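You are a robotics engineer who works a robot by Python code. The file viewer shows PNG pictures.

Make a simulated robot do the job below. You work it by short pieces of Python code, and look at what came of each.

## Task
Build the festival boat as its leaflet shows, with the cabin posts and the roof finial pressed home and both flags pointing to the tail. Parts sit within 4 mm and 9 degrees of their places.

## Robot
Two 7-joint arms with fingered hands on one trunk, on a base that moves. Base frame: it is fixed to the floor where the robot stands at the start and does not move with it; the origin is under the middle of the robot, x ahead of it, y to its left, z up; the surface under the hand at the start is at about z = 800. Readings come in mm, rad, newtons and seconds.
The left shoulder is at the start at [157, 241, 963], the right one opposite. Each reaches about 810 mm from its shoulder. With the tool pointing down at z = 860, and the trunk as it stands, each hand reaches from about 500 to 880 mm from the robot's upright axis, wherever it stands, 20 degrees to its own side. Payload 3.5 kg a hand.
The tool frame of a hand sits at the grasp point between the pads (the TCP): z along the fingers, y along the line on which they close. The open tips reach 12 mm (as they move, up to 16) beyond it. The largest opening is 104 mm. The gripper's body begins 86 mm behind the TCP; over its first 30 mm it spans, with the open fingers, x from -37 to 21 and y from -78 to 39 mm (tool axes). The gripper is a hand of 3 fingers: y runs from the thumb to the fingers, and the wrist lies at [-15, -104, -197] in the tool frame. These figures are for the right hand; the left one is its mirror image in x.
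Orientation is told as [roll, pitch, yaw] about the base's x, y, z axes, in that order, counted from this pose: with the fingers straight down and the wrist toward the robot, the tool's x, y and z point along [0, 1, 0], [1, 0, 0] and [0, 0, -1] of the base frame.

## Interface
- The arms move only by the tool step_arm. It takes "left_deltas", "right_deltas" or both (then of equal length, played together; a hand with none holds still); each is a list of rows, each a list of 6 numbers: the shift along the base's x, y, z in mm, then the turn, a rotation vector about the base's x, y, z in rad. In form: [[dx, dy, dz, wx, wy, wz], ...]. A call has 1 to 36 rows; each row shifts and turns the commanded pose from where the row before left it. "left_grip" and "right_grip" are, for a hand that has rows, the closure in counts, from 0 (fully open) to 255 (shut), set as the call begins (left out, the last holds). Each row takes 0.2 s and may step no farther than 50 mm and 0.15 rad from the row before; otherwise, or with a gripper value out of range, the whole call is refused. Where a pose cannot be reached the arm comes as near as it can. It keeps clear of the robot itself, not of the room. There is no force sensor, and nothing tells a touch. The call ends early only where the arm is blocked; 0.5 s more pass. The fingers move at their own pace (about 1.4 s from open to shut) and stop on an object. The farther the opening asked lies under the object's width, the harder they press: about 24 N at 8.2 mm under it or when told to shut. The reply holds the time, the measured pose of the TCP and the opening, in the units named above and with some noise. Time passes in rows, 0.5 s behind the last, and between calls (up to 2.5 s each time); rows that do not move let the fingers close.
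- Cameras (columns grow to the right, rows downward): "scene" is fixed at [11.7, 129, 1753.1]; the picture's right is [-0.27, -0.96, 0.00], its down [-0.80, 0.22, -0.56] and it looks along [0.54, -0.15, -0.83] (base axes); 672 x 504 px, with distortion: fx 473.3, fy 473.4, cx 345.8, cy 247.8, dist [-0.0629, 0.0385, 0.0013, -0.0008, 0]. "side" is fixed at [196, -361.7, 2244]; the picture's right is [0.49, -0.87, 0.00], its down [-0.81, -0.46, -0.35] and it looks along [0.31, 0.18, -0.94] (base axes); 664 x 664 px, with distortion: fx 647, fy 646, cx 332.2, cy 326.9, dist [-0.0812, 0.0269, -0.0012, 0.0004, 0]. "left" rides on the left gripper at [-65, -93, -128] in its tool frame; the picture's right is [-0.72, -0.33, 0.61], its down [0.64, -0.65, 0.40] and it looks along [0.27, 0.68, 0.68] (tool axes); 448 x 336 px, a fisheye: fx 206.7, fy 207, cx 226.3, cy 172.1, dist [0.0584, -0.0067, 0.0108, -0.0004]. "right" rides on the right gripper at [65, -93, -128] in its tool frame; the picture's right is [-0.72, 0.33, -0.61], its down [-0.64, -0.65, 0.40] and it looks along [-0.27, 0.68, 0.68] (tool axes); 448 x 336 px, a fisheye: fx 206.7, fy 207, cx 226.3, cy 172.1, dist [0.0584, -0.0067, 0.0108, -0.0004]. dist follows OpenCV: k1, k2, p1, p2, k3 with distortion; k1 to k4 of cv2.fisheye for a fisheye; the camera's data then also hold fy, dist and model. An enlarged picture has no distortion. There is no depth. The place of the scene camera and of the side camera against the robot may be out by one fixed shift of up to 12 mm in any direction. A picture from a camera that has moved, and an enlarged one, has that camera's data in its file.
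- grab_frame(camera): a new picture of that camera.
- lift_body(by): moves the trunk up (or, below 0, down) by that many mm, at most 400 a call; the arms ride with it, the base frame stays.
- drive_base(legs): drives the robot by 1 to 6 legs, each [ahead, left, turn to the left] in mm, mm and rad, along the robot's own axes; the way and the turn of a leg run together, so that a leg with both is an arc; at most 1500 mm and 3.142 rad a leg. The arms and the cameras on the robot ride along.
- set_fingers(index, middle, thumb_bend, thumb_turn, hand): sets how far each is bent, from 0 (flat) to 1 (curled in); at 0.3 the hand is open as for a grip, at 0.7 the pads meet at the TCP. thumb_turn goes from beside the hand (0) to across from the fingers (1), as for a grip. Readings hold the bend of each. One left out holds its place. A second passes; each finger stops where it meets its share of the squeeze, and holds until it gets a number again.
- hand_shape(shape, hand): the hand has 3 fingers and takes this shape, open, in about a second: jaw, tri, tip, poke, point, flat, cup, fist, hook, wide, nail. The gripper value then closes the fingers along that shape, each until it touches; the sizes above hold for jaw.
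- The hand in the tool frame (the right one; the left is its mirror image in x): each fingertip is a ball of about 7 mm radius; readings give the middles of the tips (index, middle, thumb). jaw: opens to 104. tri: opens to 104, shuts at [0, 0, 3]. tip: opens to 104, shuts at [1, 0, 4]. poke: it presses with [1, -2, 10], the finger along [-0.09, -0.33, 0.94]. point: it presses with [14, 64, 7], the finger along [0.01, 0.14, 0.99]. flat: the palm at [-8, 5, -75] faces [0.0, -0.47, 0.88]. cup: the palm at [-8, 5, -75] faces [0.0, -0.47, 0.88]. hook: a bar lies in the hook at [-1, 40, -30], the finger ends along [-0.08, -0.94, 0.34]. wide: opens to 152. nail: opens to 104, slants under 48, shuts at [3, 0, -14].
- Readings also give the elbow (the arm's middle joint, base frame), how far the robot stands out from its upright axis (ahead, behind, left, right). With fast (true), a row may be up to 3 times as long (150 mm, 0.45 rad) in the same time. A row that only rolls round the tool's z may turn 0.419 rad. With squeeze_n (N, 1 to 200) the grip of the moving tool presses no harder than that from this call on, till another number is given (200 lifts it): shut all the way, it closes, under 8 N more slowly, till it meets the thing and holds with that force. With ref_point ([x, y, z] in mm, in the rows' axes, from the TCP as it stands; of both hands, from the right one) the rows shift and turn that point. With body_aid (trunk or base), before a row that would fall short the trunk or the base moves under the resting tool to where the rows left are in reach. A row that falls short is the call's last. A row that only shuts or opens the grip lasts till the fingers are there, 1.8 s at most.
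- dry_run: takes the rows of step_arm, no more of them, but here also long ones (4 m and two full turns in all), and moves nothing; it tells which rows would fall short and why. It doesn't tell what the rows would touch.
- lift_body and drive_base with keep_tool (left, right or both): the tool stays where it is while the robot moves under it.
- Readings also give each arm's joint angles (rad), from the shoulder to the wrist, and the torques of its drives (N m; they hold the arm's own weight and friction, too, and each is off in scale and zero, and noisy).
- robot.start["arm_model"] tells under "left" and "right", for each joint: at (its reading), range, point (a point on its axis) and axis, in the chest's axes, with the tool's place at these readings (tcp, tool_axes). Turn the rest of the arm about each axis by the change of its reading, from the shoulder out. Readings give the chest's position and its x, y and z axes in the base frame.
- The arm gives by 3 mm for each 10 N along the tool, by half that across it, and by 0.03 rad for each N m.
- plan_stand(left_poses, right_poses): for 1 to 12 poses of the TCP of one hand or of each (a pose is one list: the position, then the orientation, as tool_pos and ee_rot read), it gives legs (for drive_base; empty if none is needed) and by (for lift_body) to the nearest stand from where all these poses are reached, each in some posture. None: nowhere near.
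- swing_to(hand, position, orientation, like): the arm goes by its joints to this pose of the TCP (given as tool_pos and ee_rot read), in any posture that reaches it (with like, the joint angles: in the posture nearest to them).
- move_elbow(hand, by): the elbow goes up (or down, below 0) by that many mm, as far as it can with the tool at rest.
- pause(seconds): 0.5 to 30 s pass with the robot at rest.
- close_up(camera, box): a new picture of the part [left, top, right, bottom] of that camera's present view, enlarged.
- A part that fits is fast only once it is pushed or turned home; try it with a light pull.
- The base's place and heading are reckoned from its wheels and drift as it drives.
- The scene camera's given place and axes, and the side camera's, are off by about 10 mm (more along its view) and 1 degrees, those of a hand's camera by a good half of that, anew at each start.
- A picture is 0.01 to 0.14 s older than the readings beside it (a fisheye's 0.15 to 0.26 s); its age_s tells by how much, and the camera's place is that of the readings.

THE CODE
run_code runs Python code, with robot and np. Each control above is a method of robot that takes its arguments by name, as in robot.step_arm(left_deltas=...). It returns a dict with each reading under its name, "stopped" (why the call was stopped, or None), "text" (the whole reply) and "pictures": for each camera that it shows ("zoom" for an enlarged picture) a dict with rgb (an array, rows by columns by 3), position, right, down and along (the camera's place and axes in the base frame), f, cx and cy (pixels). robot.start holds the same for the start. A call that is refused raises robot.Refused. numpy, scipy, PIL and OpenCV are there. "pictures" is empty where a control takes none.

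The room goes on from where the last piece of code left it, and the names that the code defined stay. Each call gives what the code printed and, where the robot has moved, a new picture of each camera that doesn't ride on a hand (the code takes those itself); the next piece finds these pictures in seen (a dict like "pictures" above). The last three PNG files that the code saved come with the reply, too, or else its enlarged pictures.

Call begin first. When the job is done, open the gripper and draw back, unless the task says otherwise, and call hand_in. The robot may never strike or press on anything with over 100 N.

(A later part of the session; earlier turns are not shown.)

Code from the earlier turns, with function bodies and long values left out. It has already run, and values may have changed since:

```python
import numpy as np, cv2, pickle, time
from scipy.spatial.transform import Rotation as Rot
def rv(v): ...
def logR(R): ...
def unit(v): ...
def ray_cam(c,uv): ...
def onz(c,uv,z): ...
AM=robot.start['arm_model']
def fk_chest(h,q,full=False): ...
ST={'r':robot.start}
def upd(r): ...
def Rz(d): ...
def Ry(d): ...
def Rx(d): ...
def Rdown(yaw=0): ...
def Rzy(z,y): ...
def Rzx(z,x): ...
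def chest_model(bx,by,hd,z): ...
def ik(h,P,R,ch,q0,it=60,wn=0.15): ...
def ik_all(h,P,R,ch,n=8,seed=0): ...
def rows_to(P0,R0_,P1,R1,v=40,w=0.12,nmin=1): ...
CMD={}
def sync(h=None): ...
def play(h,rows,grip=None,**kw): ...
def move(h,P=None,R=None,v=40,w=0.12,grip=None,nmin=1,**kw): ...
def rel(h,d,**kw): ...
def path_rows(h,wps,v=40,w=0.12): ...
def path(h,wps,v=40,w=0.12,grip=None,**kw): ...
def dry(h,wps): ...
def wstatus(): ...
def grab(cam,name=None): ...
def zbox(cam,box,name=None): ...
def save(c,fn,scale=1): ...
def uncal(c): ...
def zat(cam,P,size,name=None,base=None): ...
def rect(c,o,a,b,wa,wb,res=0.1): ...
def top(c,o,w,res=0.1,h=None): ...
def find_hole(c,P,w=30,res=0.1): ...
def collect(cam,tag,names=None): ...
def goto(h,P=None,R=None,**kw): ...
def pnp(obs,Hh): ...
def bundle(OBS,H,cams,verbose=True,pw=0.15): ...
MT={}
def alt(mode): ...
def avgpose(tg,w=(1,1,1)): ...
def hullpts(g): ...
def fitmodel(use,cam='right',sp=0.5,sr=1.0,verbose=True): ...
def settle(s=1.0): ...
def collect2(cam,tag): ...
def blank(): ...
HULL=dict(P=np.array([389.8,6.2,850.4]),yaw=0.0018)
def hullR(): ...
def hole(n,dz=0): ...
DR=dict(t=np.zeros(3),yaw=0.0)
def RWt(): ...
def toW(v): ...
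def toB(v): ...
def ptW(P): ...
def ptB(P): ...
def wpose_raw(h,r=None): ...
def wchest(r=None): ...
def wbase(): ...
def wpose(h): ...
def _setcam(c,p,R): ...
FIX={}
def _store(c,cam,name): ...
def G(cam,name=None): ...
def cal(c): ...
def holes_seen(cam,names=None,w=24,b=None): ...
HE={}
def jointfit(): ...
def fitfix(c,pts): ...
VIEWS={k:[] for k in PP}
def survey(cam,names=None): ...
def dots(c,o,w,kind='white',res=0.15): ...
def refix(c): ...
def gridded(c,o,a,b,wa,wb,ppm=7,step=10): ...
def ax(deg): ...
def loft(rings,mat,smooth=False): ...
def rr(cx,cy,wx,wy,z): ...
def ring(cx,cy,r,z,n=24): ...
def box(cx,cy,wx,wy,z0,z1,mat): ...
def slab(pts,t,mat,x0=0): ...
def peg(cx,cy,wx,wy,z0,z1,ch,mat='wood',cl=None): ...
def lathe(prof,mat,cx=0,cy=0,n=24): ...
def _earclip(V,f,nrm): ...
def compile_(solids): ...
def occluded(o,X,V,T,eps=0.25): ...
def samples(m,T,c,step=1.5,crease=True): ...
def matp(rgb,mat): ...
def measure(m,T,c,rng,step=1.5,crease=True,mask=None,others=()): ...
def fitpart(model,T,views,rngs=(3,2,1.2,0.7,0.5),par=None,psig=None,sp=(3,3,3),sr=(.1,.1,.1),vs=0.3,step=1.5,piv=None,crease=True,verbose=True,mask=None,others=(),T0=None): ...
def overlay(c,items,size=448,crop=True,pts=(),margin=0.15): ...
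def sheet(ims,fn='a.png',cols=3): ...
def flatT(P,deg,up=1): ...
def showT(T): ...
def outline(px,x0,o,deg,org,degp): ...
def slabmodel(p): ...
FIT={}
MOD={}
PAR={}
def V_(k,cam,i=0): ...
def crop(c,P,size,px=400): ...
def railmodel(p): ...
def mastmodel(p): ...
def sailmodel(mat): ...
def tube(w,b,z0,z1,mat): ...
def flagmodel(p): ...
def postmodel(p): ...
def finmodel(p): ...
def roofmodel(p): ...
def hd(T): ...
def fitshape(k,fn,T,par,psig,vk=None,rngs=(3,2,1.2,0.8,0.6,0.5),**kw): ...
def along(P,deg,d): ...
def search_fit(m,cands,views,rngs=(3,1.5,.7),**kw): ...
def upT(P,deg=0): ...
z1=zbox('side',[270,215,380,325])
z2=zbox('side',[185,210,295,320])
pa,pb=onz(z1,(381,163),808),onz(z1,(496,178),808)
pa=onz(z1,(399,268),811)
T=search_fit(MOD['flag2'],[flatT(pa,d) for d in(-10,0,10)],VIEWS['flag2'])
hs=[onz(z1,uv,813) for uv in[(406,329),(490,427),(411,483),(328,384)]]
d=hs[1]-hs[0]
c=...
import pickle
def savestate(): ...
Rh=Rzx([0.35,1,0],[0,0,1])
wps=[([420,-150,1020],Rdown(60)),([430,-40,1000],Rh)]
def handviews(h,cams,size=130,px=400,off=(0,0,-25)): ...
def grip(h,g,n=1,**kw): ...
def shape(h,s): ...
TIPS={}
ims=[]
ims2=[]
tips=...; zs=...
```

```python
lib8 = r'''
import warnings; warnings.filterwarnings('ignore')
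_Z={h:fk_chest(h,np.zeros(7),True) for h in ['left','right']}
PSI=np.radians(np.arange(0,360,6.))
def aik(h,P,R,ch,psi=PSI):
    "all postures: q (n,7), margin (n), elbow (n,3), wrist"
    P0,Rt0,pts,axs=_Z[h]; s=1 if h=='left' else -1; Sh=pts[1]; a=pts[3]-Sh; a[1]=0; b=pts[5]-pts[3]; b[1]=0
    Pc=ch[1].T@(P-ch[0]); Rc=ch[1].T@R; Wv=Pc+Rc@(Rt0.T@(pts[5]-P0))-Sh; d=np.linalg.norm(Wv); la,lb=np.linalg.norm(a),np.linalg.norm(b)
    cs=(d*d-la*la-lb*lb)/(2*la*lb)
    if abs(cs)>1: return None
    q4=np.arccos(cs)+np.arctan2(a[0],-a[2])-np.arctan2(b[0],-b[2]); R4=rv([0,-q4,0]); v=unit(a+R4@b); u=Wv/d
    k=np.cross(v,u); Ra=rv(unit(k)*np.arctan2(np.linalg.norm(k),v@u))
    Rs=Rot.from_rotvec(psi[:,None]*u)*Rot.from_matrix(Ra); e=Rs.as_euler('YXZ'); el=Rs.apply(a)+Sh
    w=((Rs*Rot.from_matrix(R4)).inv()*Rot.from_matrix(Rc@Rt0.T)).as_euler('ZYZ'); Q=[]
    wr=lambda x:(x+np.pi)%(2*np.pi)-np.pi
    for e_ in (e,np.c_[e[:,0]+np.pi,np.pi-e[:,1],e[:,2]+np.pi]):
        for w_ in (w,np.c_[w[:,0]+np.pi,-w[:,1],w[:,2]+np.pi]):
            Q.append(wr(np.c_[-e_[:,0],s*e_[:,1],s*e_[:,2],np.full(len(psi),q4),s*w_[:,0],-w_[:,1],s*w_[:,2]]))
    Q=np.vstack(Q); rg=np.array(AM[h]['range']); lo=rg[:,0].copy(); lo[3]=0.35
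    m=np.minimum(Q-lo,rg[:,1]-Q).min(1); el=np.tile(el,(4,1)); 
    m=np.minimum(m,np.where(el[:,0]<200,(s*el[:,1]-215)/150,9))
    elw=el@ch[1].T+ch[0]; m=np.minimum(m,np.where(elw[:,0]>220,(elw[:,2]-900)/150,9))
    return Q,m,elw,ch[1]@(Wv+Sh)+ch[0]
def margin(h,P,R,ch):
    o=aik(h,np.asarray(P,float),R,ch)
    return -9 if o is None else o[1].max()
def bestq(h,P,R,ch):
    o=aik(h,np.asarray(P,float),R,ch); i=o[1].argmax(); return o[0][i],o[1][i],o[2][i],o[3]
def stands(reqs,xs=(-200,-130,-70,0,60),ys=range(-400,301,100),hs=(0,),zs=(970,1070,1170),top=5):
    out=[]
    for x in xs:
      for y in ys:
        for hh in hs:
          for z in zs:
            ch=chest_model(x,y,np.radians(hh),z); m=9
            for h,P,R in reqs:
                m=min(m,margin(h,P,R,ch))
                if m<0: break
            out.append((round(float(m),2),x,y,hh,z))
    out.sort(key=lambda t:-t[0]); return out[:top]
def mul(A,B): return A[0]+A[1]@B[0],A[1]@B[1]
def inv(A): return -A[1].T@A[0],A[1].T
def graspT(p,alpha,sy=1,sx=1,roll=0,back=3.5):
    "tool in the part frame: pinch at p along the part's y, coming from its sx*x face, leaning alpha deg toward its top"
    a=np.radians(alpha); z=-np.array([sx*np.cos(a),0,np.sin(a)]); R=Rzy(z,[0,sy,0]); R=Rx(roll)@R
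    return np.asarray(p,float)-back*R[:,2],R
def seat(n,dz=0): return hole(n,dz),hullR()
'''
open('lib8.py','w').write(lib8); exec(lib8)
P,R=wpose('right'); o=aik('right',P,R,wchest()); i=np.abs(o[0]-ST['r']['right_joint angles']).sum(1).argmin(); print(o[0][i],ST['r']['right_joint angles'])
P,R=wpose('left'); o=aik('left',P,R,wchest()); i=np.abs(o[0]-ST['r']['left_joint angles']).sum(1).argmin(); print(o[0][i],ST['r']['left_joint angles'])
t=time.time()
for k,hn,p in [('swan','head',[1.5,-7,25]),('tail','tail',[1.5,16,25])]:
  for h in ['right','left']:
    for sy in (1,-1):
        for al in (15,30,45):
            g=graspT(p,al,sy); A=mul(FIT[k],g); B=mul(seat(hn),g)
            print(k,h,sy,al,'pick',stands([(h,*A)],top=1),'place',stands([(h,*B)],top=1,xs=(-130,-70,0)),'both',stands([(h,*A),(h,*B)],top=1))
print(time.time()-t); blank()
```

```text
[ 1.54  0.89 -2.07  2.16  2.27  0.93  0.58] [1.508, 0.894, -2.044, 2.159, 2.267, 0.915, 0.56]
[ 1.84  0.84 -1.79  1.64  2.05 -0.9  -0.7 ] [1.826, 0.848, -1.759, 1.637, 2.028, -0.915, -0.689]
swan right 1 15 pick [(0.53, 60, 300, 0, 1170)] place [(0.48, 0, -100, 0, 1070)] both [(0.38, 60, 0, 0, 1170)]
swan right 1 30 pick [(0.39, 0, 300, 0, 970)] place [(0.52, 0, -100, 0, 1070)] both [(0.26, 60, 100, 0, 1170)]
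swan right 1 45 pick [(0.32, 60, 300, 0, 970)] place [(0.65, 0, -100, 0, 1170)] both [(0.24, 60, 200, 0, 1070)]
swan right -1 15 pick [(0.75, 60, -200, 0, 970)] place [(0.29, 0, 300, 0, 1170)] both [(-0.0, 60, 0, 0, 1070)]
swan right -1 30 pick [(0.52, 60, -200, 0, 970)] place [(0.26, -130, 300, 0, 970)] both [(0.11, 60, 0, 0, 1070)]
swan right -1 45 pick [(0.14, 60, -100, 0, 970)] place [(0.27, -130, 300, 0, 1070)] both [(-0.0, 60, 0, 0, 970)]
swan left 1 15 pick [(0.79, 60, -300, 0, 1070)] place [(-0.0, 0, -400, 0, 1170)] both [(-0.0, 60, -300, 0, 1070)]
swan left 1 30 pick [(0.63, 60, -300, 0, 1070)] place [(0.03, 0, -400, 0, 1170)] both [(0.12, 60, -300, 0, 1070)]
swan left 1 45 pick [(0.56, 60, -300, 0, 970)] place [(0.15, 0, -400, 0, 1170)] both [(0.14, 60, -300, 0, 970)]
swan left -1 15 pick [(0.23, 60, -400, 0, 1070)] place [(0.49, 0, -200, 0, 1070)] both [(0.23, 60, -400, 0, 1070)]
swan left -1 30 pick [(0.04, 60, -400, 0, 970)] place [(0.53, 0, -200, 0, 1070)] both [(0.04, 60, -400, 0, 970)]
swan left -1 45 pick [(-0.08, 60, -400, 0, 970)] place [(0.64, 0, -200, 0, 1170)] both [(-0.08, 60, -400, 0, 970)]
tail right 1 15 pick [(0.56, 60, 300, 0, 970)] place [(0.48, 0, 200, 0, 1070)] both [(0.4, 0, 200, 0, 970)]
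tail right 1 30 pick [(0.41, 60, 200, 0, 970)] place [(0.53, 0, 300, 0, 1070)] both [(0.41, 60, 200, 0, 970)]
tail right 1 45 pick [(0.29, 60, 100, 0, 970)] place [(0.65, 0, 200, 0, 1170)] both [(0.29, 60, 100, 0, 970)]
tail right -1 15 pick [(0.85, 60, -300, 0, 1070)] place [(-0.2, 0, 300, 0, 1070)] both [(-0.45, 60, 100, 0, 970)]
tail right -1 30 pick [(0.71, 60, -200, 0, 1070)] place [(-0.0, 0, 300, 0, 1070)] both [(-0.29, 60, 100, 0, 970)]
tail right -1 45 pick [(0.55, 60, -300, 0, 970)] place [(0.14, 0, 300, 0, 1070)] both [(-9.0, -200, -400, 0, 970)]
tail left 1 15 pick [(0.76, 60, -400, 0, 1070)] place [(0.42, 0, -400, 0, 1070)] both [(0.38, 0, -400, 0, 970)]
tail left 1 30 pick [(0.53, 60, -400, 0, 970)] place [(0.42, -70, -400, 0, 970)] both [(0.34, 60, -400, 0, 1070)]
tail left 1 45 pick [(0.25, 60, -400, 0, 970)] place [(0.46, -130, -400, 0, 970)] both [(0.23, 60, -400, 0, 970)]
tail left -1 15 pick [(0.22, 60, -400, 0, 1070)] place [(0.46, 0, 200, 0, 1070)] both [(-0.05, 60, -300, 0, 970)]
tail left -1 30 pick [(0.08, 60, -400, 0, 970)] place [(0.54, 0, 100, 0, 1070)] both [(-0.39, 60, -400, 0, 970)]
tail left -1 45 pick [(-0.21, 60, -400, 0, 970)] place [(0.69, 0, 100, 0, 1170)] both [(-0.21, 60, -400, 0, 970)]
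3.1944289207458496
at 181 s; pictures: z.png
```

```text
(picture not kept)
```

```python
lib9 = r'''
from scipy.spatial import cKDTree
def surf(m,step=2.0):
    out=[]
    for t in m['T']:
        a,b,c=m['V'][t]; n=int(max(np.linalg.norm(b-a),np.linalg.norm(c-a))/step)+1; n1=int(np.linalg.norm(b-a)/step)+1; n2=int(np.linalg.norm(c-a)/step)+1
        u,v=np.meshgrid(np.linspace(0,1,n1+1),np.linspace(0,1,n2+1)); k=u+v<=1.0001; out.append(a+u[k][:,None]*(b-a)+v[k][:,None]*(c-a))
    X=np.vstack(out); return X[np.unique(np.round(X/(step*.7)).astype(int),axis=0,return_index=True)[1]]
_SURF={}
def psurf(k):
    if k not in _SURF or _SURF[k][0] is not MOD[k]: _SURF[k]=(MOD[k],surf(MOD[k]))
    return _SURF[k][1]
def _grid(o,a,b,step):
    u,v=np.meshgrid(np.linspace(0,1,int(np.linalg.norm(a)/step)+2),np.linspace(0,1,int(np.linalg.norm(b)/step)+2)); return np.asarray(o,float)+u.reshape(-1,1)*np.asarray(a,float)+v.reshape(-1,1)*np.asarray(b,float)
TRAY=[(494,54),(494,-408),(852,-408),(852,54)]; RIMZ=813.
def scene_pts(skip=()):
    d={}
    for k in FIT:
        if k not in skip: d[k]=psurf(k)@FIT[k][1].T+FIT[k][0]
    g=_grid([-50,-175,0],[100,0,0],[0,360,0],2.5); g=g[np.abs(g[:,0])<50*(1-((g[:,1]-5)/186)**2)]
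    d['hull']=np.vstack([g,g-[0,0,15],_grid([-48,-120,-42],[96,0,0],[0,250,0],5)])@hullR().T+HULL['P']
    T=np.array(TRAY,float); d['rim']=np.vstack([_grid([*T[i],800],[*(T[(i+1)%4]-T[i]),0],[0,0,RIMZ-800],2.5) for i in range(4)])
    d['leaflet']=_grid([654,-455,800],[15,-430,0],[125,4,300],10); d['rack']=_grid([772,42,820],[25,0,0],[5,-180,0],3)
    d['wall']=_grid([895,600,800],[0,-1600,0],[0,0,700],25); d['shelf']=_grid([680,250,1335],[220,0,0],[0,-1300,0],15)
    return {k:v for k,v in d.items() if k not in skip}
def hand_spheres(h,a,shp='tri'):
    "a: half distance of the tip middles"
    f=np.clip((a-13)/45,-.2,1); L=lambda p,q:np.array(p)*(1-f)+np.array(q)*f
    xi,xm=dict(tri=(8.8,-9),jaw=(6,-11),tip=(0.5,-9),nail=(2,-9))[shp]
    ch={'index':[((xi,a,4),7),(L((xi,24,-4),(xi,61,-9)),9),(L((xi+1,33,-27),(xi+1,60,-32)),9.5),((11,30,-70),10)],
        'thumb':[((0,-a,3),7.7),(L((0,-23,-13),(0,-60,-16)),9),(L((0,-33,-48),(0,-52,-50)),11),(L((0,-35,-70),(0,-45,-72)),16),((0,-25,-100),16)],
        'middle':[((xm,a,4),7),(L((xm,25,-10),(xm,61,-11)),9),(L((xm-1,42,-33),(xm-1,64,-36)),9.5),((-14,32,-70),10)],
        'palm':[((0,20,-88),22),((-3,-15,-110),27),((-10,-55,-145),40),((-15,-104,-197),48)],'palm2':[((-16,20,-88),18),((-16,-15,-110),20)],
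        'cam':[((25,-85,-165),10),((60,-88,-124),22)]}
    if shp in('tip','nail'): ch['middle']=[((-9,-4,-47),7),((-9,4,-33),9),((-10,28,-36),9.5),((-14,32,-70),10)]
    if shp=='nail' and a<32:
        ch['index']=[((2.5,a,-14),7),((2.5,a+18,-13),9),((4,a+33,-33),9.5),((11,30,-70),10)]; ch['thumb'][:2]=[((2.5,-a,-15),7.7),((1,-a-20,-19),9)]
    C=[];Rr=[];N=[]
    for n,l in ch.items():
        for (p,r),(q,s) in zip(l,l[1:]):
            p,q=np.array(p,float),np.array(q,float); m=int(np.linalg.norm(q-p)/(0.6*min(r,s)))+1
            for t in np.linspace(0,1,m+1): C.append(p+(q-p)*t); Rr.append(r+(s-r)*t); N.append(n)
    C=np.array(C)
    if h=='left': C[:,0]*=-1
    return C,np.array(Rr),N
def clearance(h,poses,a,shp='tri',skip=(),held=None,show=4,floor=True):
    "least gaps of the hand (and a held part: name, pose in the tool) along the poses"
    C,Rr,N=hand_spheres(h,a,shp); sp=scene_pts(tuple(skip)+((held[0],) if held else ())); res={}
    if held:
        X=(psurf(held[0])@held[1][1].T+held[1][0])[::3]; C=np.vstack([C,X]); Rr=np.r_[Rr,np.zeros(len(X))]; N=N+['part']*len(X)
    X=np.vstack([C@R.T+P for P,R in poses]); rr_=np.tile(Rr,len(poses)); n=len(C)
    for k,v in sp.items():
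        if np.any(v.min(0)-90>X.max(0)) or np.any(v.max(0)+90<X.min(0)): continue
        d=cKDTree(v).query(X,distance_upper_bound=120)[0]-rr_; i=d.argmin(); res[k]=(d[i],N[i%n],i//n)
    if floor:
        d=np.where(X[:,0]+rr_*.7>297,X[:,2]-rr_-np.where((X[:,0]>494)&(X[:,1]<54)&(X[:,1]>-408),804.4,800),999); i=d.argmin(); res['floor']=(d[i],N[i%n],i//n)
    l=sorted(res.items(),key=lambda t:t[1][0])
    if show: print(' gaps:',', '.join('%s %.1f (%s @%d)'%(k,*v) for k,v in l[:show]))
    return l[0][1][0]
def interp(h,wps,v=25,w=0.12):
    P,R=CMD[h]; out=[(P,R)]
    for row in path_rows(h,wps,v,w): P=P+toW(row[:3]); R=rv(toW(row[3:]))@R; out.append((P,R))
    return out
def handgap(a=None,b=None,al=58,ar=58):
    a=a or wpose('left'); b=b or wpose('right')
    C1,r1,N1=hand_spheres('left',al); C2,r2,N2=hand_spheres('right',ar); D=np.linalg.norm((C1@a[1].T+a[0])[:,None]-(C2@b[1].T+b[0])[None],axis=2)-r1[:,None]-r2[None]
    i,j=np.unravel_index(D.argmin(),D.shape); return round(D[i,j],1),N1[i],N2[j]
def rigid2(A,B):
    "yaw and shift that take the points A to B"
    a,b=A.mean(0),B.mean(0); p,q=(A-a)[:,:2],(B-b)[:,:2]; th=np.arctan2((p[:,0]*q[:,1]-p[:,1]*q[:,0]).sum(),(p*q).sum()); t=b-rv([0,0,th])@a; t[2]=0
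    return th,t,np.sqrt((((A@rv([0,0,th]).T+t-B)[:,:2])**2).sum(1).mean())
def locate_hull(cams=('side','scene'),names=None):
    A=[];B=[]
    for c in cams:
        for n,p,_ in holes_seen(c,names): A.append(hole(n)); B.append(p)
    if len({tuple(a) for a in A})<3: print(' hull: too few holes',len(A)); return False
    th,t,e=rigid2(np.array(A),np.array(B)); P=rv([0,0,th])@HULL['P']+t; print(' hull moved',(P-HULL['P'])[:2],'%.2f deg'%np.degrees(th),'n',len(A),'rms %.2f'%e)
    HULL['P']=P; HULL['yaw']+=th; return True
def apply_DR(th,t):
    DR['yaw']+=th; DR['t']=rv([0,0,th])@DR['t']+t; sync()
def reloc(cams=('left','right'),names=None,w=30):
    A=[];B=[]
    for c in cams:
        for n,p,_ in holes_seen(c,names,w=w): A.append(p); B.append(hole(n))
    if len({tuple(b) for b in B})<3: print(' reloc: too few holes',len(A)); return False
    th,t,e=rigid2(np.array(A),np.array(B)); print(' drift at hull',(rv([0,0,th])@HULL['P']+t-HULL['P'])[:2],'%.2f deg'%np.degrees(th),'n',len(A),'rms %.2f'%e); apply_DR(th,t); return True
def stand(x,y,z=None,hdg=0,**kw):
    b=wbase(); d=rv([0,0,-b[2]])@np.array([x-b[0],y-b[1],0]); t=np.radians(hdg)-b[2]; legs=[]
    if np.linalg.norm(d)>8: legs.append([float(d[0]),float(d[1]),0])
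    if abs(t)>0.03: legs.append([0,0,float(t)])
    if legs: upd(robot.drive_base(legs=legs,**kw))
    if z is not None and abs(z-wchest()[0][2])>12: upd(robot.lift_body(by=float(z-wchest()[0][2]),**kw))
    sync(); print(' base',wbase(),'chest z',wchest()[0][2].round(0))
def go(h,wps,a=None,shp='tri',skip=(),held=None,mingap=8,v=40,w=0.12,grip=None,**kw):
    "checked move through waypoints"
    sync(h); d=dry(h,wps)
    if 'every row' not in d: print(d); raise RuntimeError('not in reach')
    if a is None: a=ST['r'][h+'_gripper_width']/2+7
    ps=interp(h,wps); g=clearance(h,ps,a,shp,skip,held,show=3)
    o='left' if h=='right' else 'right'; ao=ST['r'][o+'_gripper_width']/2+7
    hg=min((handgap(p,None,a,ao) if h=='left' else handgap(None,p,ao,a)) for p in ps[::2]+ps[-1:])
    if hg[0]<60: print(' hands',hg)
    if g<mingap or hg[0]<mingap: raise RuntimeError('too close')
    return path(h,wps,v,w,grip,**kw)
def exact(h,P,R,tol=0.5,n=2,v=10):
    for i in range(n):
        Pm,Rm=wpose(h)
        if np.linalg.norm(Pm-P)<tol and np.linalg.norm(logR(Rm@R.T))<0.004: break
        goto(h,P,R,v=v,w=0.05); settle(.5)
    Pm,Rm=wpose(h); return Pm-P
def up(T,dz): return np.asarray(T[0])+[0,0,dz],T[1]
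def back(T,d): return T[0]-d*T[1][:,2],T[1]
def gcount(wd): return int(np.clip(255*(1-wd/103.6),0,255))
'''
open('lib9.py','w').write(lib9); exec(lib9)
go('right',[([420,-150,1020],Rdown(50)),([420,-200,1000],Rdown(0))])
go('left',[([350,230,1000],Rdown(-20))])
stand(20,20,1110); settle(); wstatus()
locate_hull(); reloc(); save(np.hstack([G('left')['rgb'],G('right')['rgb']]),'a.png')
```

```text
gaps: floor 136.7 (palm @0)
 gaps: floor 149.8 (thumb @0)
 base [17.29 17.8   0.01] chest z 1111.0
left [442.02 217.95 935.36] x [ 0.34  0.94 -0.  ] y [ 0.94 -0.34  0.  ] z [ 0. -0. -1.] w 103.5 
   q [ 1.47  1.15 -1.1   2.5   1.11 -1.4   0.96] elb [ 253.5   521.36 1071.4 ]
right [ 508.86 -210.15  936.08] x [-0.  1.  0.] y [ 1.  0. -0.] z [-0.  0. -1.] w 97.7 
   q [ 1.58  1.07 -1.22  2.3   1.01 -1.52  1.18] elb [ 281.6  -472.76 1080.1 ]
base [17.39 17.76  0.01] chest [  94.56   18.57 1111.2 ] t 195.1
 hull moved [ 0.   -0.01] 0.01 deg n 20 rms 0.03
 drift at hull [-1.13 -0.21] -0.05 deg n 11 rms 0.24
at 198 s; pictures: scene, side, a.png
```

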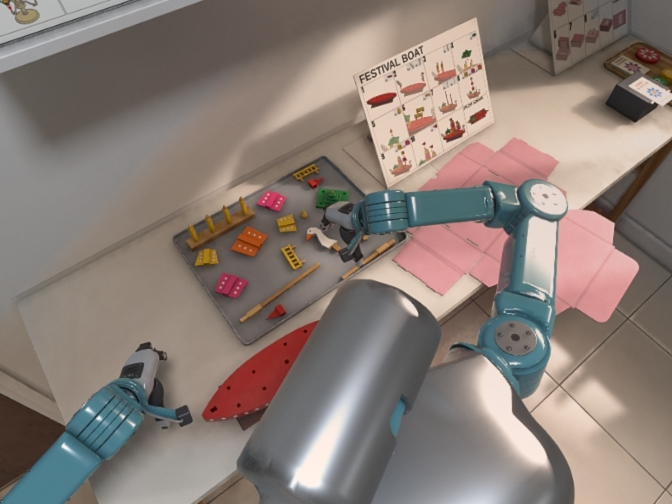

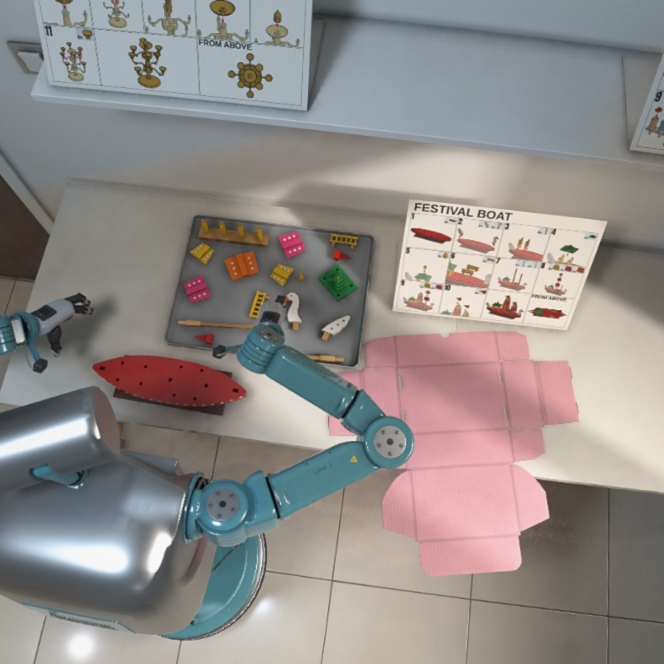

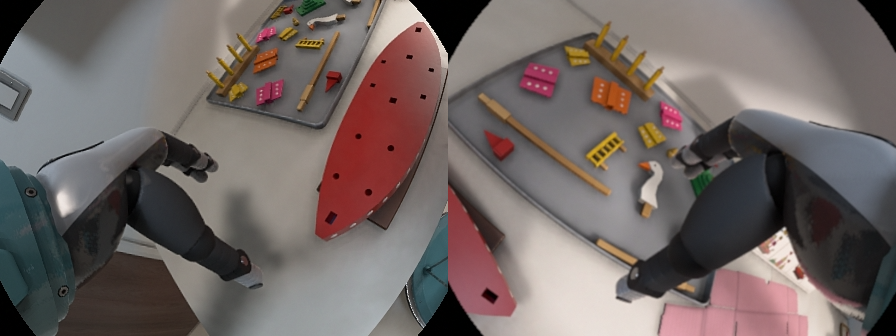

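```python
def hand_occ(h):
    P,R=wpose(h); a=ST['r'][h+'_gripper_width']/2+7; C,Rr,N=hand_spheres(h,a,ST['r'][h+'_shape'] if ST['r'][h+'_shape'] in('tri','jaw','tip','nail') else 'jaw')
    k=[n not in('cam',) for n in N]; return (C@R.T+P)[k],Rr[k]
def mk_mask():
    CS=[hand_occ(h) for h in ['left','right']]; C=np.vstack([c[0] for c in CS]); Rr=np.concatenate([c[1] for c in CS])
    def mask(X,c):
        o=c['position']; D=X-o; L=np.linalg.norm(D,axis=1); D=D/L[:,None]; V=C-o; t=D@V.T; d2=(V*V).sum(1)[None]-t*t
        far=np.linalg.norm(V,axis=1)>Rr+25
        return ~((d2<(Rr[None]*np.where(Rr<12,1.08,.8))**2)&(t<L[:,None]+1)&(t>0)&far[None]).any(1)
    return mask
def views_of(k,T,cams,size=None,at=None):
    V=MOD[k]['V']; c=(V.min(0)+V.max(0))/2 if at is None else np.asarray(at,float); s=size or np.linalg.norm(V.max(0)-V.min(0))*1.0+14; out=[]
    for cam in cams:
        z=zat(cam,T[0]+T[1]@c,s)
        if z is not None: out.append(z)
    return out
def look(k,T,cams,size=None,at=None,px=380,fn='a.png',extra=(),**kw):
    vs=views_of(k,T,cams,size,at); T2,info=fitpart(MOD[k],T,vs,mask=mk_mask(),**kw)
    print(' %s moved'%k,T2[0]-T[0],'turn',np.degrees(logR(T2[1]@T[1].T)))
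    if fn: sheet([overlay(c,[(MOD[k],(T2[0]+s,T2[1]))],px,crop=size is None,pts=extra) for c,s in zip(vs,info['sh'])],fn,cols=4)
    return T2
g_sw=graspT([3.3,-7.3,25],10,1); A=mul(FIT['swan'],g_sw)
print(margin('right',*A,wchest()),margin('right',*mul(seat('head'),g_sw),wchest()))
shape('right','tri'); grip('right',gcount(46))
clearance('right',[A],30)
go('right',[([570,-220,930],Rdown(-40)),back(A,45)]); settle()
Ts=look('swan',FIT['swan'],['right','side','scene']); wstatus()
```

```text
0.3525358045516742 0.23003920825805757
 gaps: floor 0.0 (index @0), swan 8.5 (middle @0), rail1 30.1 (thumb @0), mastL 34.5 (thumb @0)
 gaps: swan 36.2 (index @13), floor 44.4 (index @13), rail1 55.0 (thumb @13)
 fit inl ['ri 2/193', 'si 16/287', 'sc 6/233'] sd [0.49 0.48 0.87] [1.59 1.15 0.74] shift [0.01 0.02 0.03]
 swan moved [ 0.72  0.07 -1.6 ] turn [10.1   1.01  0.24]
left [440.71 217.63 935.34] x [ 0.34  0.94 -0.  ] y [ 0.94 -0.34  0.  ] z [ 0. -0. -1.] w 103.5 
   q [ 1.48  1.15 -1.1   2.51  1.11 -1.41  0.96] elb [ 255.23  525.57 1069.1 ]
right [ 616.8  -228.31  862.09] x [ 0.97  0.17 -0.17] y [ 0.17 -0.99 -0.01] z [-0.17 -0.02 -0.99] w 46.3 
   q [ 1.84  0.36 -1.82  1.18  1.28 -1.87  2.12] elb [ 409.29 -301.6  1109.1 ]
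base [16.27 17.88  0.01] chest [  93.37   18.43 1109.4 ] t 206.6
at 207 s; pictures: scene, side, a.png
```

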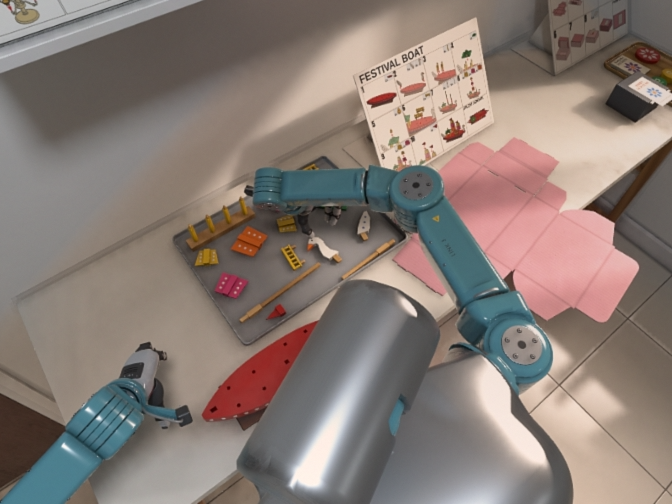

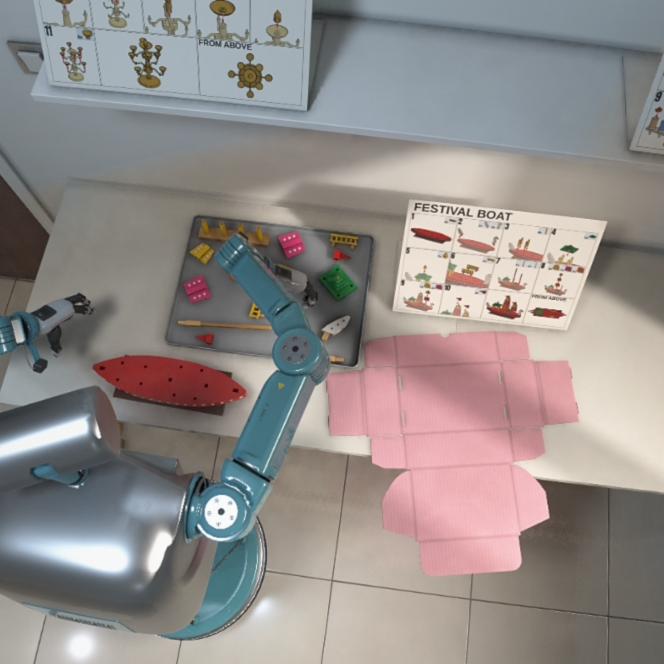

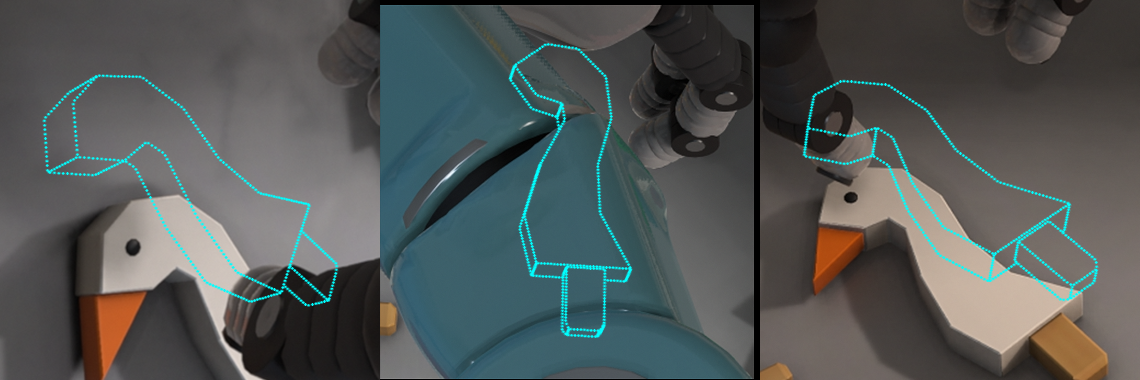

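```python
old=VIEWS['swan'][-1]; new=zat('scene',[612,-232,810],160); r_=G('right')
print(old['cam'],old['position'],new['position'],FIT['swan'][0])
sheet([top(old,[612,-232,816],150,1/3),top(new,[612,-232,816],150,1/3),cv2.resize(r_['rgb'],(451,451))])
print(ST['r']['text'])
```

```text
scene [  54.25  113.69 1740.04] [  54.25  113.69 1740.04] [ 586.69 -240.87  810.42]
time_s: 206.6
left_tool_pos: [334.1, 361.7, 935.2]
left_ee_rot: [-0.001, -0.003, 0.013]
left_gripper_width: 103.5
left_shape: jaw
left_bend: [0.3, 0.3, 0.3, 0.97]
left_fingertips: [[-6.6, 58.2, 3.9], [11.7, 58.9, 3.2], [0.0, -59.1, 2.8]]
left_joint angles: [1.48, 1.152, -1.098, 2.506, 1.115, -1.405, 0.962]
left_joint torques: [10.07, 1.92, 5.89, 0.92, -0.44, 0.31, -0.01]
left_elbow: [50.3, 582.1, 1069.1]
right_tool_pos: [658.5, 7.1, 861.6]
right_ee_rot: [-0.172, 0.01, -1.036]
right_gripper_width: 46.3
right_shape: tri
right_bend: [0.52, 0.52, 0.51, 1.0]
right_fingertips: [[8.1, 30.3, 3.4], [-8.7, 30.9, 4.3], [-0.3, -30.5, 3.2]]
right_joint angles: [1.841, 0.36, -1.824, 1.176, 1.276, -1.871, 2.119]
right_joint torques: [10.62, -0.31, 5.67, -0.82, -0.45, -0.2, 0.2]
right_elbow: [490.1, -135.2, 1109.1]
trunk travel left (down, up): [-204.0, 551.0]
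robot x, y, heading: [9.9, 22.8, 0.375]
stands out: [690.0, 240.0, 571.0, 394.0]
chest position: [81.7, 50.9, 1109.4]
chest axes: [[0.9093, 0.3537, -0.2191], [-0.3625, 0.932, 0.0], [0.2042, 0.0794, 0.9757]]
at 207 s; pictures: a.png
```

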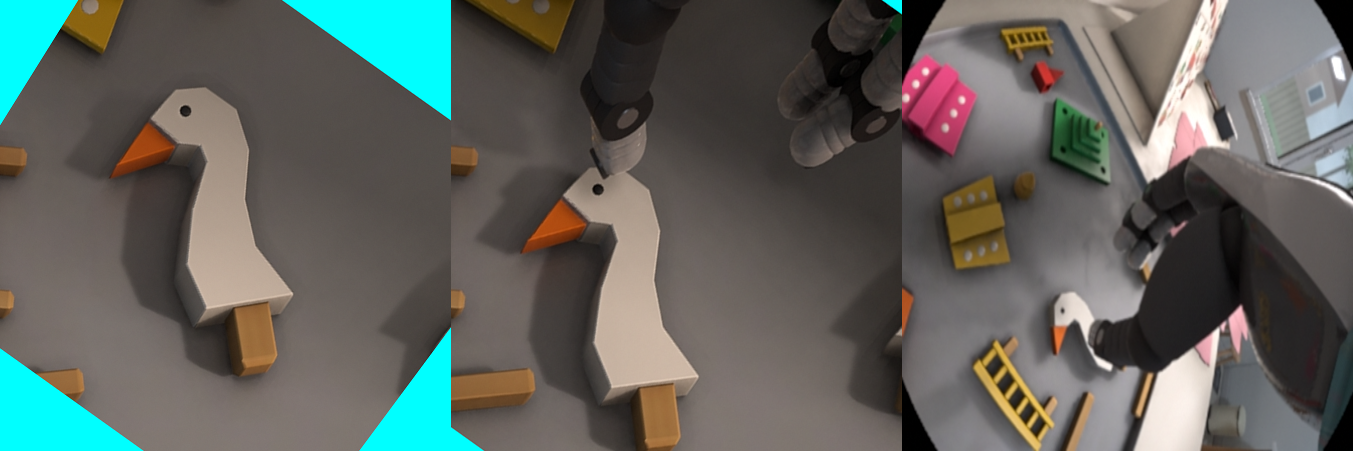

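```python
def flatfit(k,T,cams,rngs=(3,2,1.2,.7,.5),**kw):
    return look(k,T,cams,rngs=rngs,sp=(5,5,.4),sr=(.01,.01,.1),**kw)
T=(FIT['swan'][0]+[-27,15,0],Rz(-3)@FIT['swan'][1])
Ts=flatfit('swan',T,['right','scene','left']); showT(Ts); FIT['swan']=Ts
def census(cams=('side','scene'),names=None):
    mk=mk_mask()
    for k in names or FIT:
        vs=views_of(k,FIT[k],cams)
        try:
            T,info=fitpart(MOD[k],FIT[k],vs,rngs=(1.5,.7),sp=(3,3,.5),sr=(.02,.02,.05),mask=mk,verbose=False); print(k,np.round(T[0]-FIT[k][0],1).tolist(),['%d/%d'%t for t in zip(info['inl'],info['nvis'])],end='; ')
        except Exception as e: print(k,'?',end='; ')
    print()
census()
```

```text
fit inl ['ri 136/194', 'sc 215/278', 'le 218/296'] sd [0.2  0.21 0.22] [0.16 0.08 0.08] shift [0.23 0.21 0.41]
 swan moved [-0.14  0.02 -0.06] turn [-0.02 -0.    0.79]
  P [ 559.54 -225.86  810.36] x [0.001, -0.012, 1.0] y [0.128, -0.992, -0.012] z [0.992, 0.128, 0.001]
swan [0.3, -0.0, -0.1] ['0/291', '219/278']; tail [-0.1, -0.1, 0.1] ['222/244', '180/214']; rail1 [-0.0, -0.1, -0.1] ['179/505', '378/487']; mastL [0.1, -0.0, -0.2] ['440/502', '392/496']; mastS [-0.0, 0.0, 0.2] ['89/377', '329/380']; orange [-0.1, -0.1, 0.0] ['20/79', '413/423']; pink1 [0.0, -0.0, -0.0] ['267/364', '315/360']; pink2 [-0.1, -0.2, 0.2] ['301/366', '13/57']; y1 [0.1, 0.1, 0.0] ['217/303', '243/308']; y2 [0.1, -0.1, -0.0] ['6/6', '218/284']; flag1 [-0.0, 0.0, -0.1] ['140/204', '132/204']; rail2 [-0.1, -0.3, 0.1] ['404/519', '87/456']; flag2 [-0.0, -0.2, -0.1] ['155/184', '0/118']; roof [0.0, -0.1, 0.0] ['541/668', '25/325']; finial [0.0, 0.0, 0.0] ['0/0', '0/0']; post0 [0.0, -0.0, 0.1] ['140/158', '143/154']; post1 [-0.0, 0.0, 0.1] ['141/158', '141/155']; post2 [0.1, -0.2, 0.1] ['103/148', '135/154']; post3 [0.1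, -0.1, 0.1] ['136/157', '126/154'];
at 207 s; pictures: a.png
```

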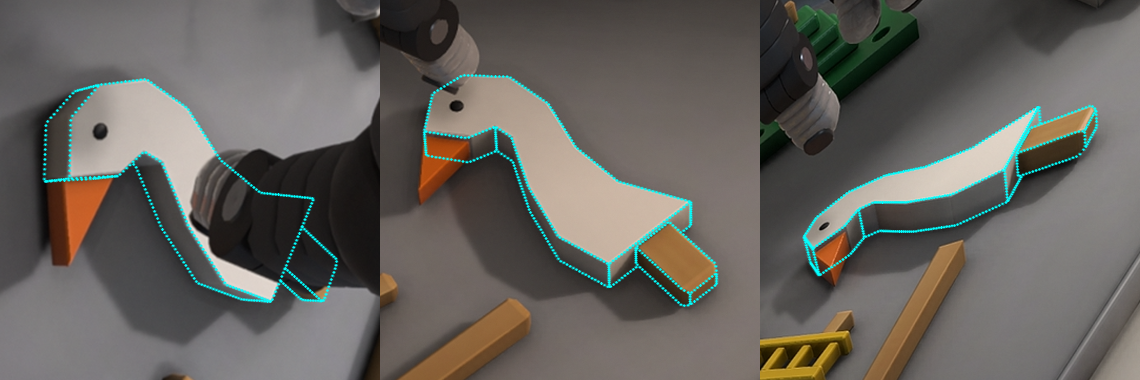

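```python
A=mul(FIT['swan'],g_sw); grip('right',gcount(38))
clearance('right',[A],26)
go('right',[back(A,25)]); settle(); print(exact('right',*back(A,25)))
Ts=flatfit('swan',FIT['swan'],['right','scene','left'],fn=None,rngs=(1.5,.7))
if np.linalg.norm(Ts[0]-FIT['swan'][0])<1.5:
    goto('right',*back(A,4),v=8); settle(.5); print(exact('right',*back(A,4))); goto('right',*A,v=3); settle(); print(wpose('right')[0]-A[0],ST['r']['right_fingertips'])
    P,R=wpose('right'); look('swan',FIT['swan'],['right','scene','left'],rngs=(1,.5),extra=np.array(ST['r']['right_fingertips'])@R.T+P)
```

```text
gaps: floor 0.0 (index @0), swan 5.0 (middle @0), mastL 7.6 (thumb @0), rail1 18.7 (thumb @0)
 gaps: swan 17.7 (index @2), floor 24.7 (index @2), mastL 25.4 (thumb @2)
[-0.2   0.01  0.82]
 fit inl ['ri 106/172', 'sc 204/242', 'le 196/281'] sd [0.2  0.23 0.23] [0.17 0.09 0.09] shift [0.17 0.25 0.23]
 swan moved [-0.11  0.21  0.14] turn [ 0.02 -0.03  0.07]
[ 0.36 -0.82 -0.02]
[-0.75  1.18  1.47] [[8.6, 26.5, 3.7], [-8.1, 26.4, 4.3], [-0.3, -26.6, 3.0]]
 fit inl ['ri 71/179', 'sc 188/246', 'le 173/228'] sd [0.21 0.25 0.27] [0.2  0.11 0.11] shift [0.11 0.29 0.28]
 swan moved [ 0.02  0.07 -0.19] turn [ 0.01 -0.09  0.09]
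at 216 s; pictures: scene, side, a.png
```

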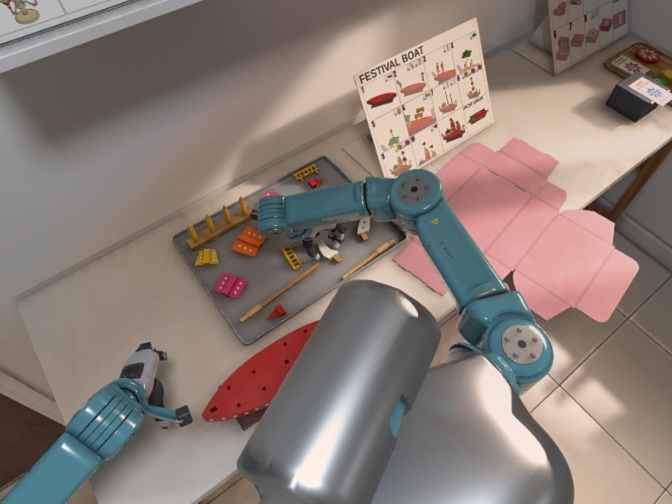

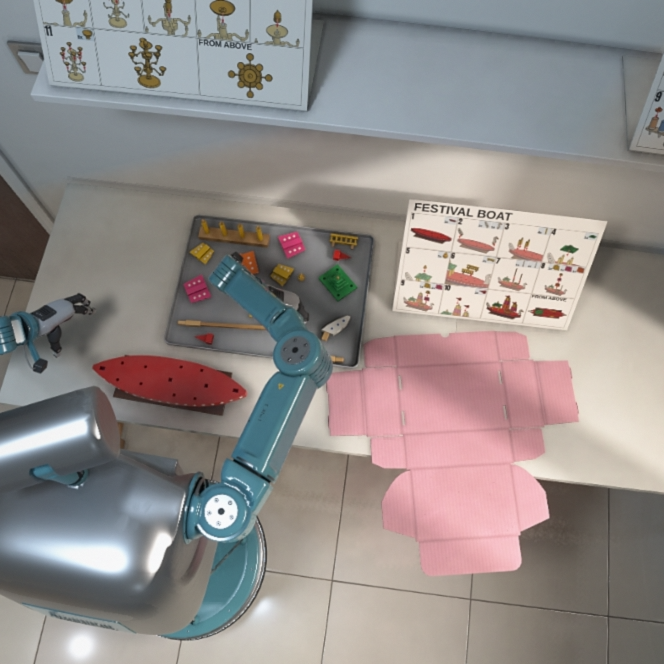

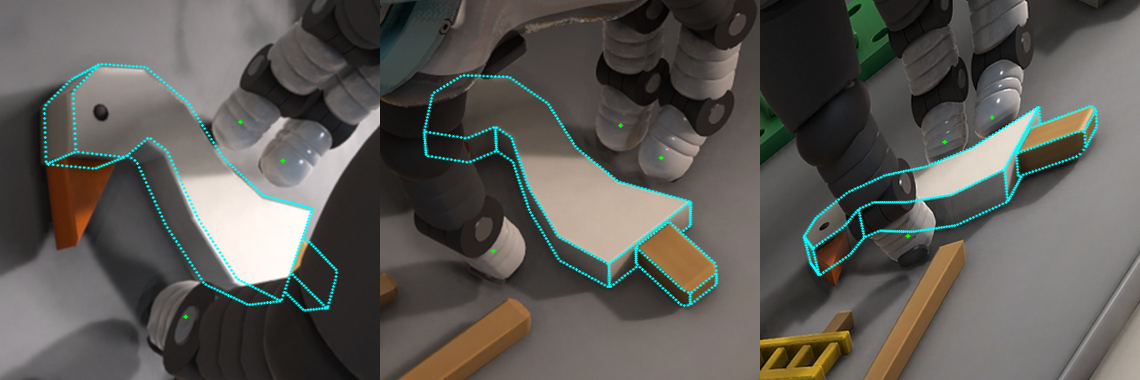

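```python
def tq(h): return np.array(ST['r'][h+'_joint torques'])
def force(h,t0):
    "force on the tool (W), from the change of the drive torques"
    q=ST['r'][h+'_joint angles']; ch=wchest(); p,r,pts,axs=fk_chest(h,q,True); J=(ch[1]@np.cross(axs,p-pts).T)/1000
    w=np.array([1,1,1,1.5,3,3,3.]); return -np.linalg.lstsq(J.T*w[:,None],(tq(h)-t0)*w,rcond=None)[0]
t0=tq('right'); rel('right',[0.5,-0.7,-1.0]); settle(.5); print(wpose('right')[0]-A[0],force('right',t0))
r=grip('right',255,n=3,squeeze_n=12); settle(.5); print(r['right_gripper_width'],r['right_fingertips'],wpose('right')[0]-A[0],force('right',t0))
rel('right',[0,0,30],v=6); settle(); print(ST['r']['right_gripper_width'],ST['r']['right_fingertips'])
T=mul(wpose('right'),inv(g_sw)); P,R=wpose('right')
T=look('swan',T,['right','scene','left','side'],rngs=(4,3,2,1.2,.7,.5),extra=np.array(ST['r']['right_fingertips'])@R.T+P)
```

```text
[0.   0.33 0.62] [ 0.11 -0.19 -0.09]
16.9 [[9.2, 13.8, 3.5], [-8.5, 13.9, 4.3], [0.2, -16.2, 3.1]] [ 0.99 -0.53  0.11] [ 1.32 -0.1  -0.46]
16.5 [[8.0, 13.4, 4.3], [-9.4, 13.8, 3.9], [-0.2, -17.1, 2.9]]
 fit inl ['ri 93/141', 'sc 174/203', 'le 176/240', 'si 1/238'] sd [0.2  0.26 0.3 ] [0.21 0.11 0.11] shift [0.65 0.45 0.44 0.  ]
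 swan moved [-4.33  0.68 -0.51] turn [0.91 0.11 1.89]
at 221 s; pictures: scene, side, a.png
```

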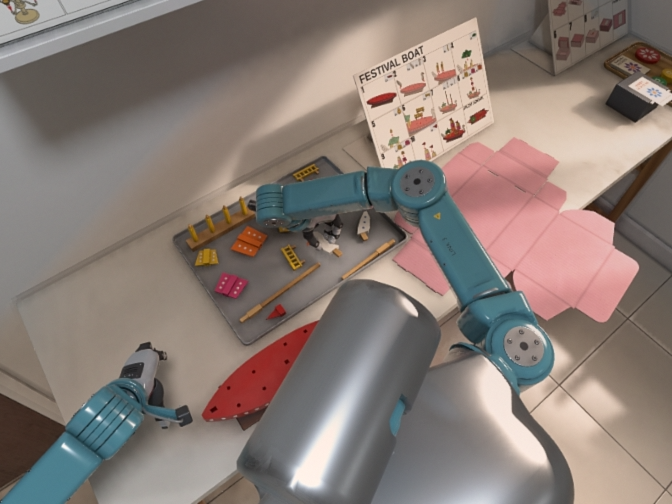

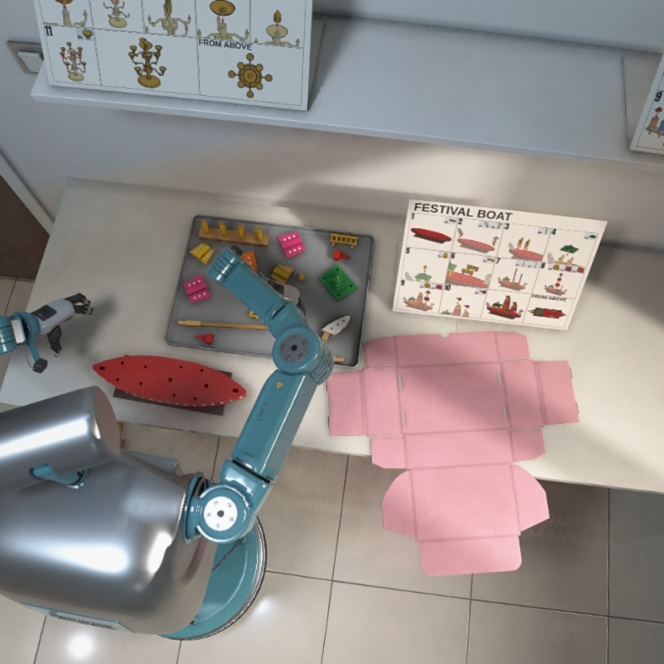

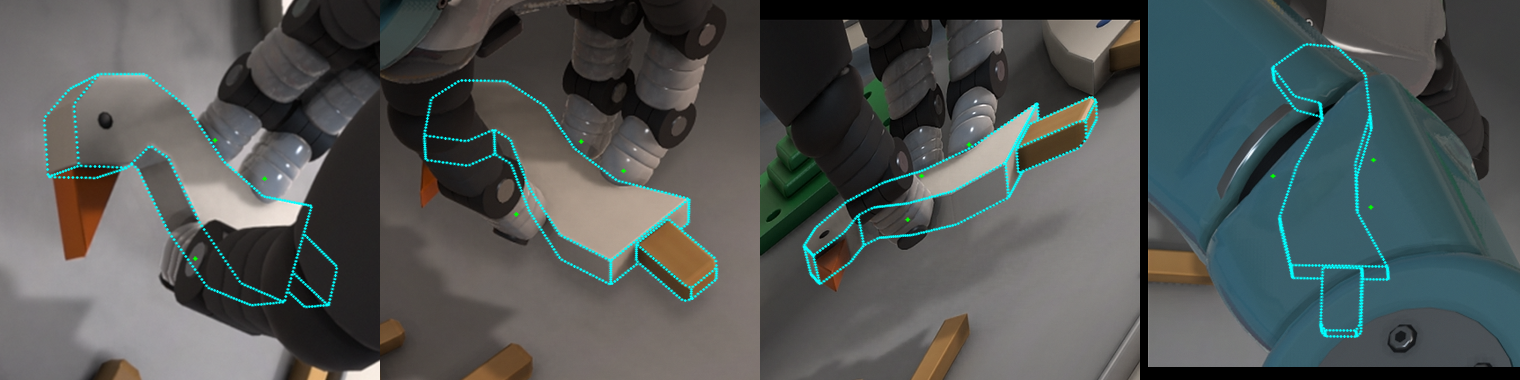

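```python
HELD={}
def hold(h,k,T): HELD[h]=(k,mul(inv(wpose(h)),T))
def heldT(h): return mul(wpose(h),HELD[h][1])
def tool_for(h,T): return mul(T,inv(HELD[h][1]))
hold('right','swan',T)
def observer(h,target,az,el=(15,35),dist=(150,200,260),other=None,n=1500,seed=0,gap=25,ch=None,verbose=True,ao=20,near=1.0):
    "tool pose whose camera sees target from azimuth az (deg, range), seen from the target"
    rs=np.random.RandomState(seed); ch=ch or wchest(); Pc,Rc=wpose(h); c0=dict(robot.start['pictures']['side']); c0.update(f=206.7,fy=207,cx=226.3,cy=172.1,model='fisheye',dist=np.array([0.0584,-0.0067,0.0108,-0.0004]))
    o='left' if h=='right' else 'right'; other=other or [wpose(o)]; cand=[]; q0=np.array(ST['r'][h+'_joint angles'])
    for i in range(n):
        a=np.radians(rs.uniform(*az)); e=np.radians(rs.uniform(*el)); d=rs.uniform(dist[0],dist[-1]); v=np.array([np.cos(a)*np.cos(e),np.sin(a)*np.cos(e),np.sin(e)])
        u=rs.uniform(60,160); w=rs.uniform(60,220); u=u if h=='right' else 452-u
        dt=HE[h][1]@ray_cam(c0,(u,w)); k=np.cross(dt,-v); R=rv(-v*rs.uniform(-np.pi,np.pi))@rv(unit(k)*np.arctan2(np.linalg.norm(k),dt@-v))
        P=np.asarray(target,float)+v*d-R@HE[h][0]
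        if P[2]<835 and P[0]>230: continue
        rot=np.linalg.norm(logR(R@Rc.T))
        if rot>2.2: continue
        s=aik(h,P,R,ch)
        if s is None: continue
        m=np.minimum(s[1],0.35)-0.06*near*np.abs(s[0]-q0).sum(1); j=m.argmax()
        if s[1][j]<0.12: continue
        cand.append((m[j]-0.1*near*rot-d/2000,P,R,np.degrees([a,e]),d,s[1][j]))
    cand.sort(key=lambda t:-t[0]); aa=ST['r'][h+'_gripper_width']/2+7
    for sc,P,R,ae,d,m in cand[:60]:
        if min((handgap((P,R),p,aa,ao) if h=='left' else handgap(p,(P,R),ao,aa))[0] for p in other)<gap+10: continue
        if clearance(h,[(P,R)],aa,show=0)<gap: continue
        C,Rr,_=hand_spheres(h,aa); X=(C@R.T+P-ch[0])@ch[1]
        if ((X[:,0]-Rr<175)&(np.abs(X[:,1])<200+Rr)&(X[:,2]+Rr>-260)).any(): continue
        if verbose: print(' observer',P,'az,el',ae,'d %.0f margin %.2f'%(d,m),'rot %.2f'%np.linalg.norm(logR(R@Rc.T)))
        return P,R
    print(' no observer pose',len(cand))
B=tool_for('right',seat('head',32)); print(margin('right',*B,wchest()),stands([('right',*tool_for('right',seat('head')))],xs=(-70,-30,20),ys=(-150,-100,-50,20),zs=(1070,1110,1170)))
go('right',[([580,-220,940],None),([520,-160,960],Rdown(0)),([440,-144,970],Rdown(85)),up(B,30)],held=HELD['right'],w=0.1)
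goto('right',*B,v=10); settle(); wstatus()
O=observer('left',hole('head',12),(100,200))
```

```text
0.26282200195676797 [(0.47, 20, -150, 0, 1110), (0.44, 20, -100, 0, 1110), (0.43, 20, -150, 0, 1070), (0.43, 20, -100, 0, 1070), (0.43, 20, -50, 0, 1070)]
 gaps: floor 28.1 (part @0), mastL 28.3 (part @0), rail1 37.8 (part @0)
left [441.03 217.67 935.23] x [0.34 0.94 0.  ] y [ 0.94 -0.34  0.  ] z [ 0. -0. -1.] w 103.5 
   q [ 1.46  1.15 -1.09  2.5   1.11 -1.41  0.96] elb [ 253.52  524.19 1070.2 ]
right [ 395.91 -147.69  912.87] x [-0.18  0.04  0.98] y [ 0.02  1.   -0.04] z [-0.98  0.01 -0.18] w 16.0 
   q [ 1.48  0.66 -1.63  1.24  2.73 -1.79 -0.44] elb [ 358.51 -384.94 1026.4 ]
base [16.27 17.88  0.01] chest [  93.46   18.39 1110.1 ] t 233.8
 observer [489.73 -17.03 917.86] az,el [100.48  21.02] d 251 margin 0.33 rot 0.99
at 234 s; pictures: scene, side
```

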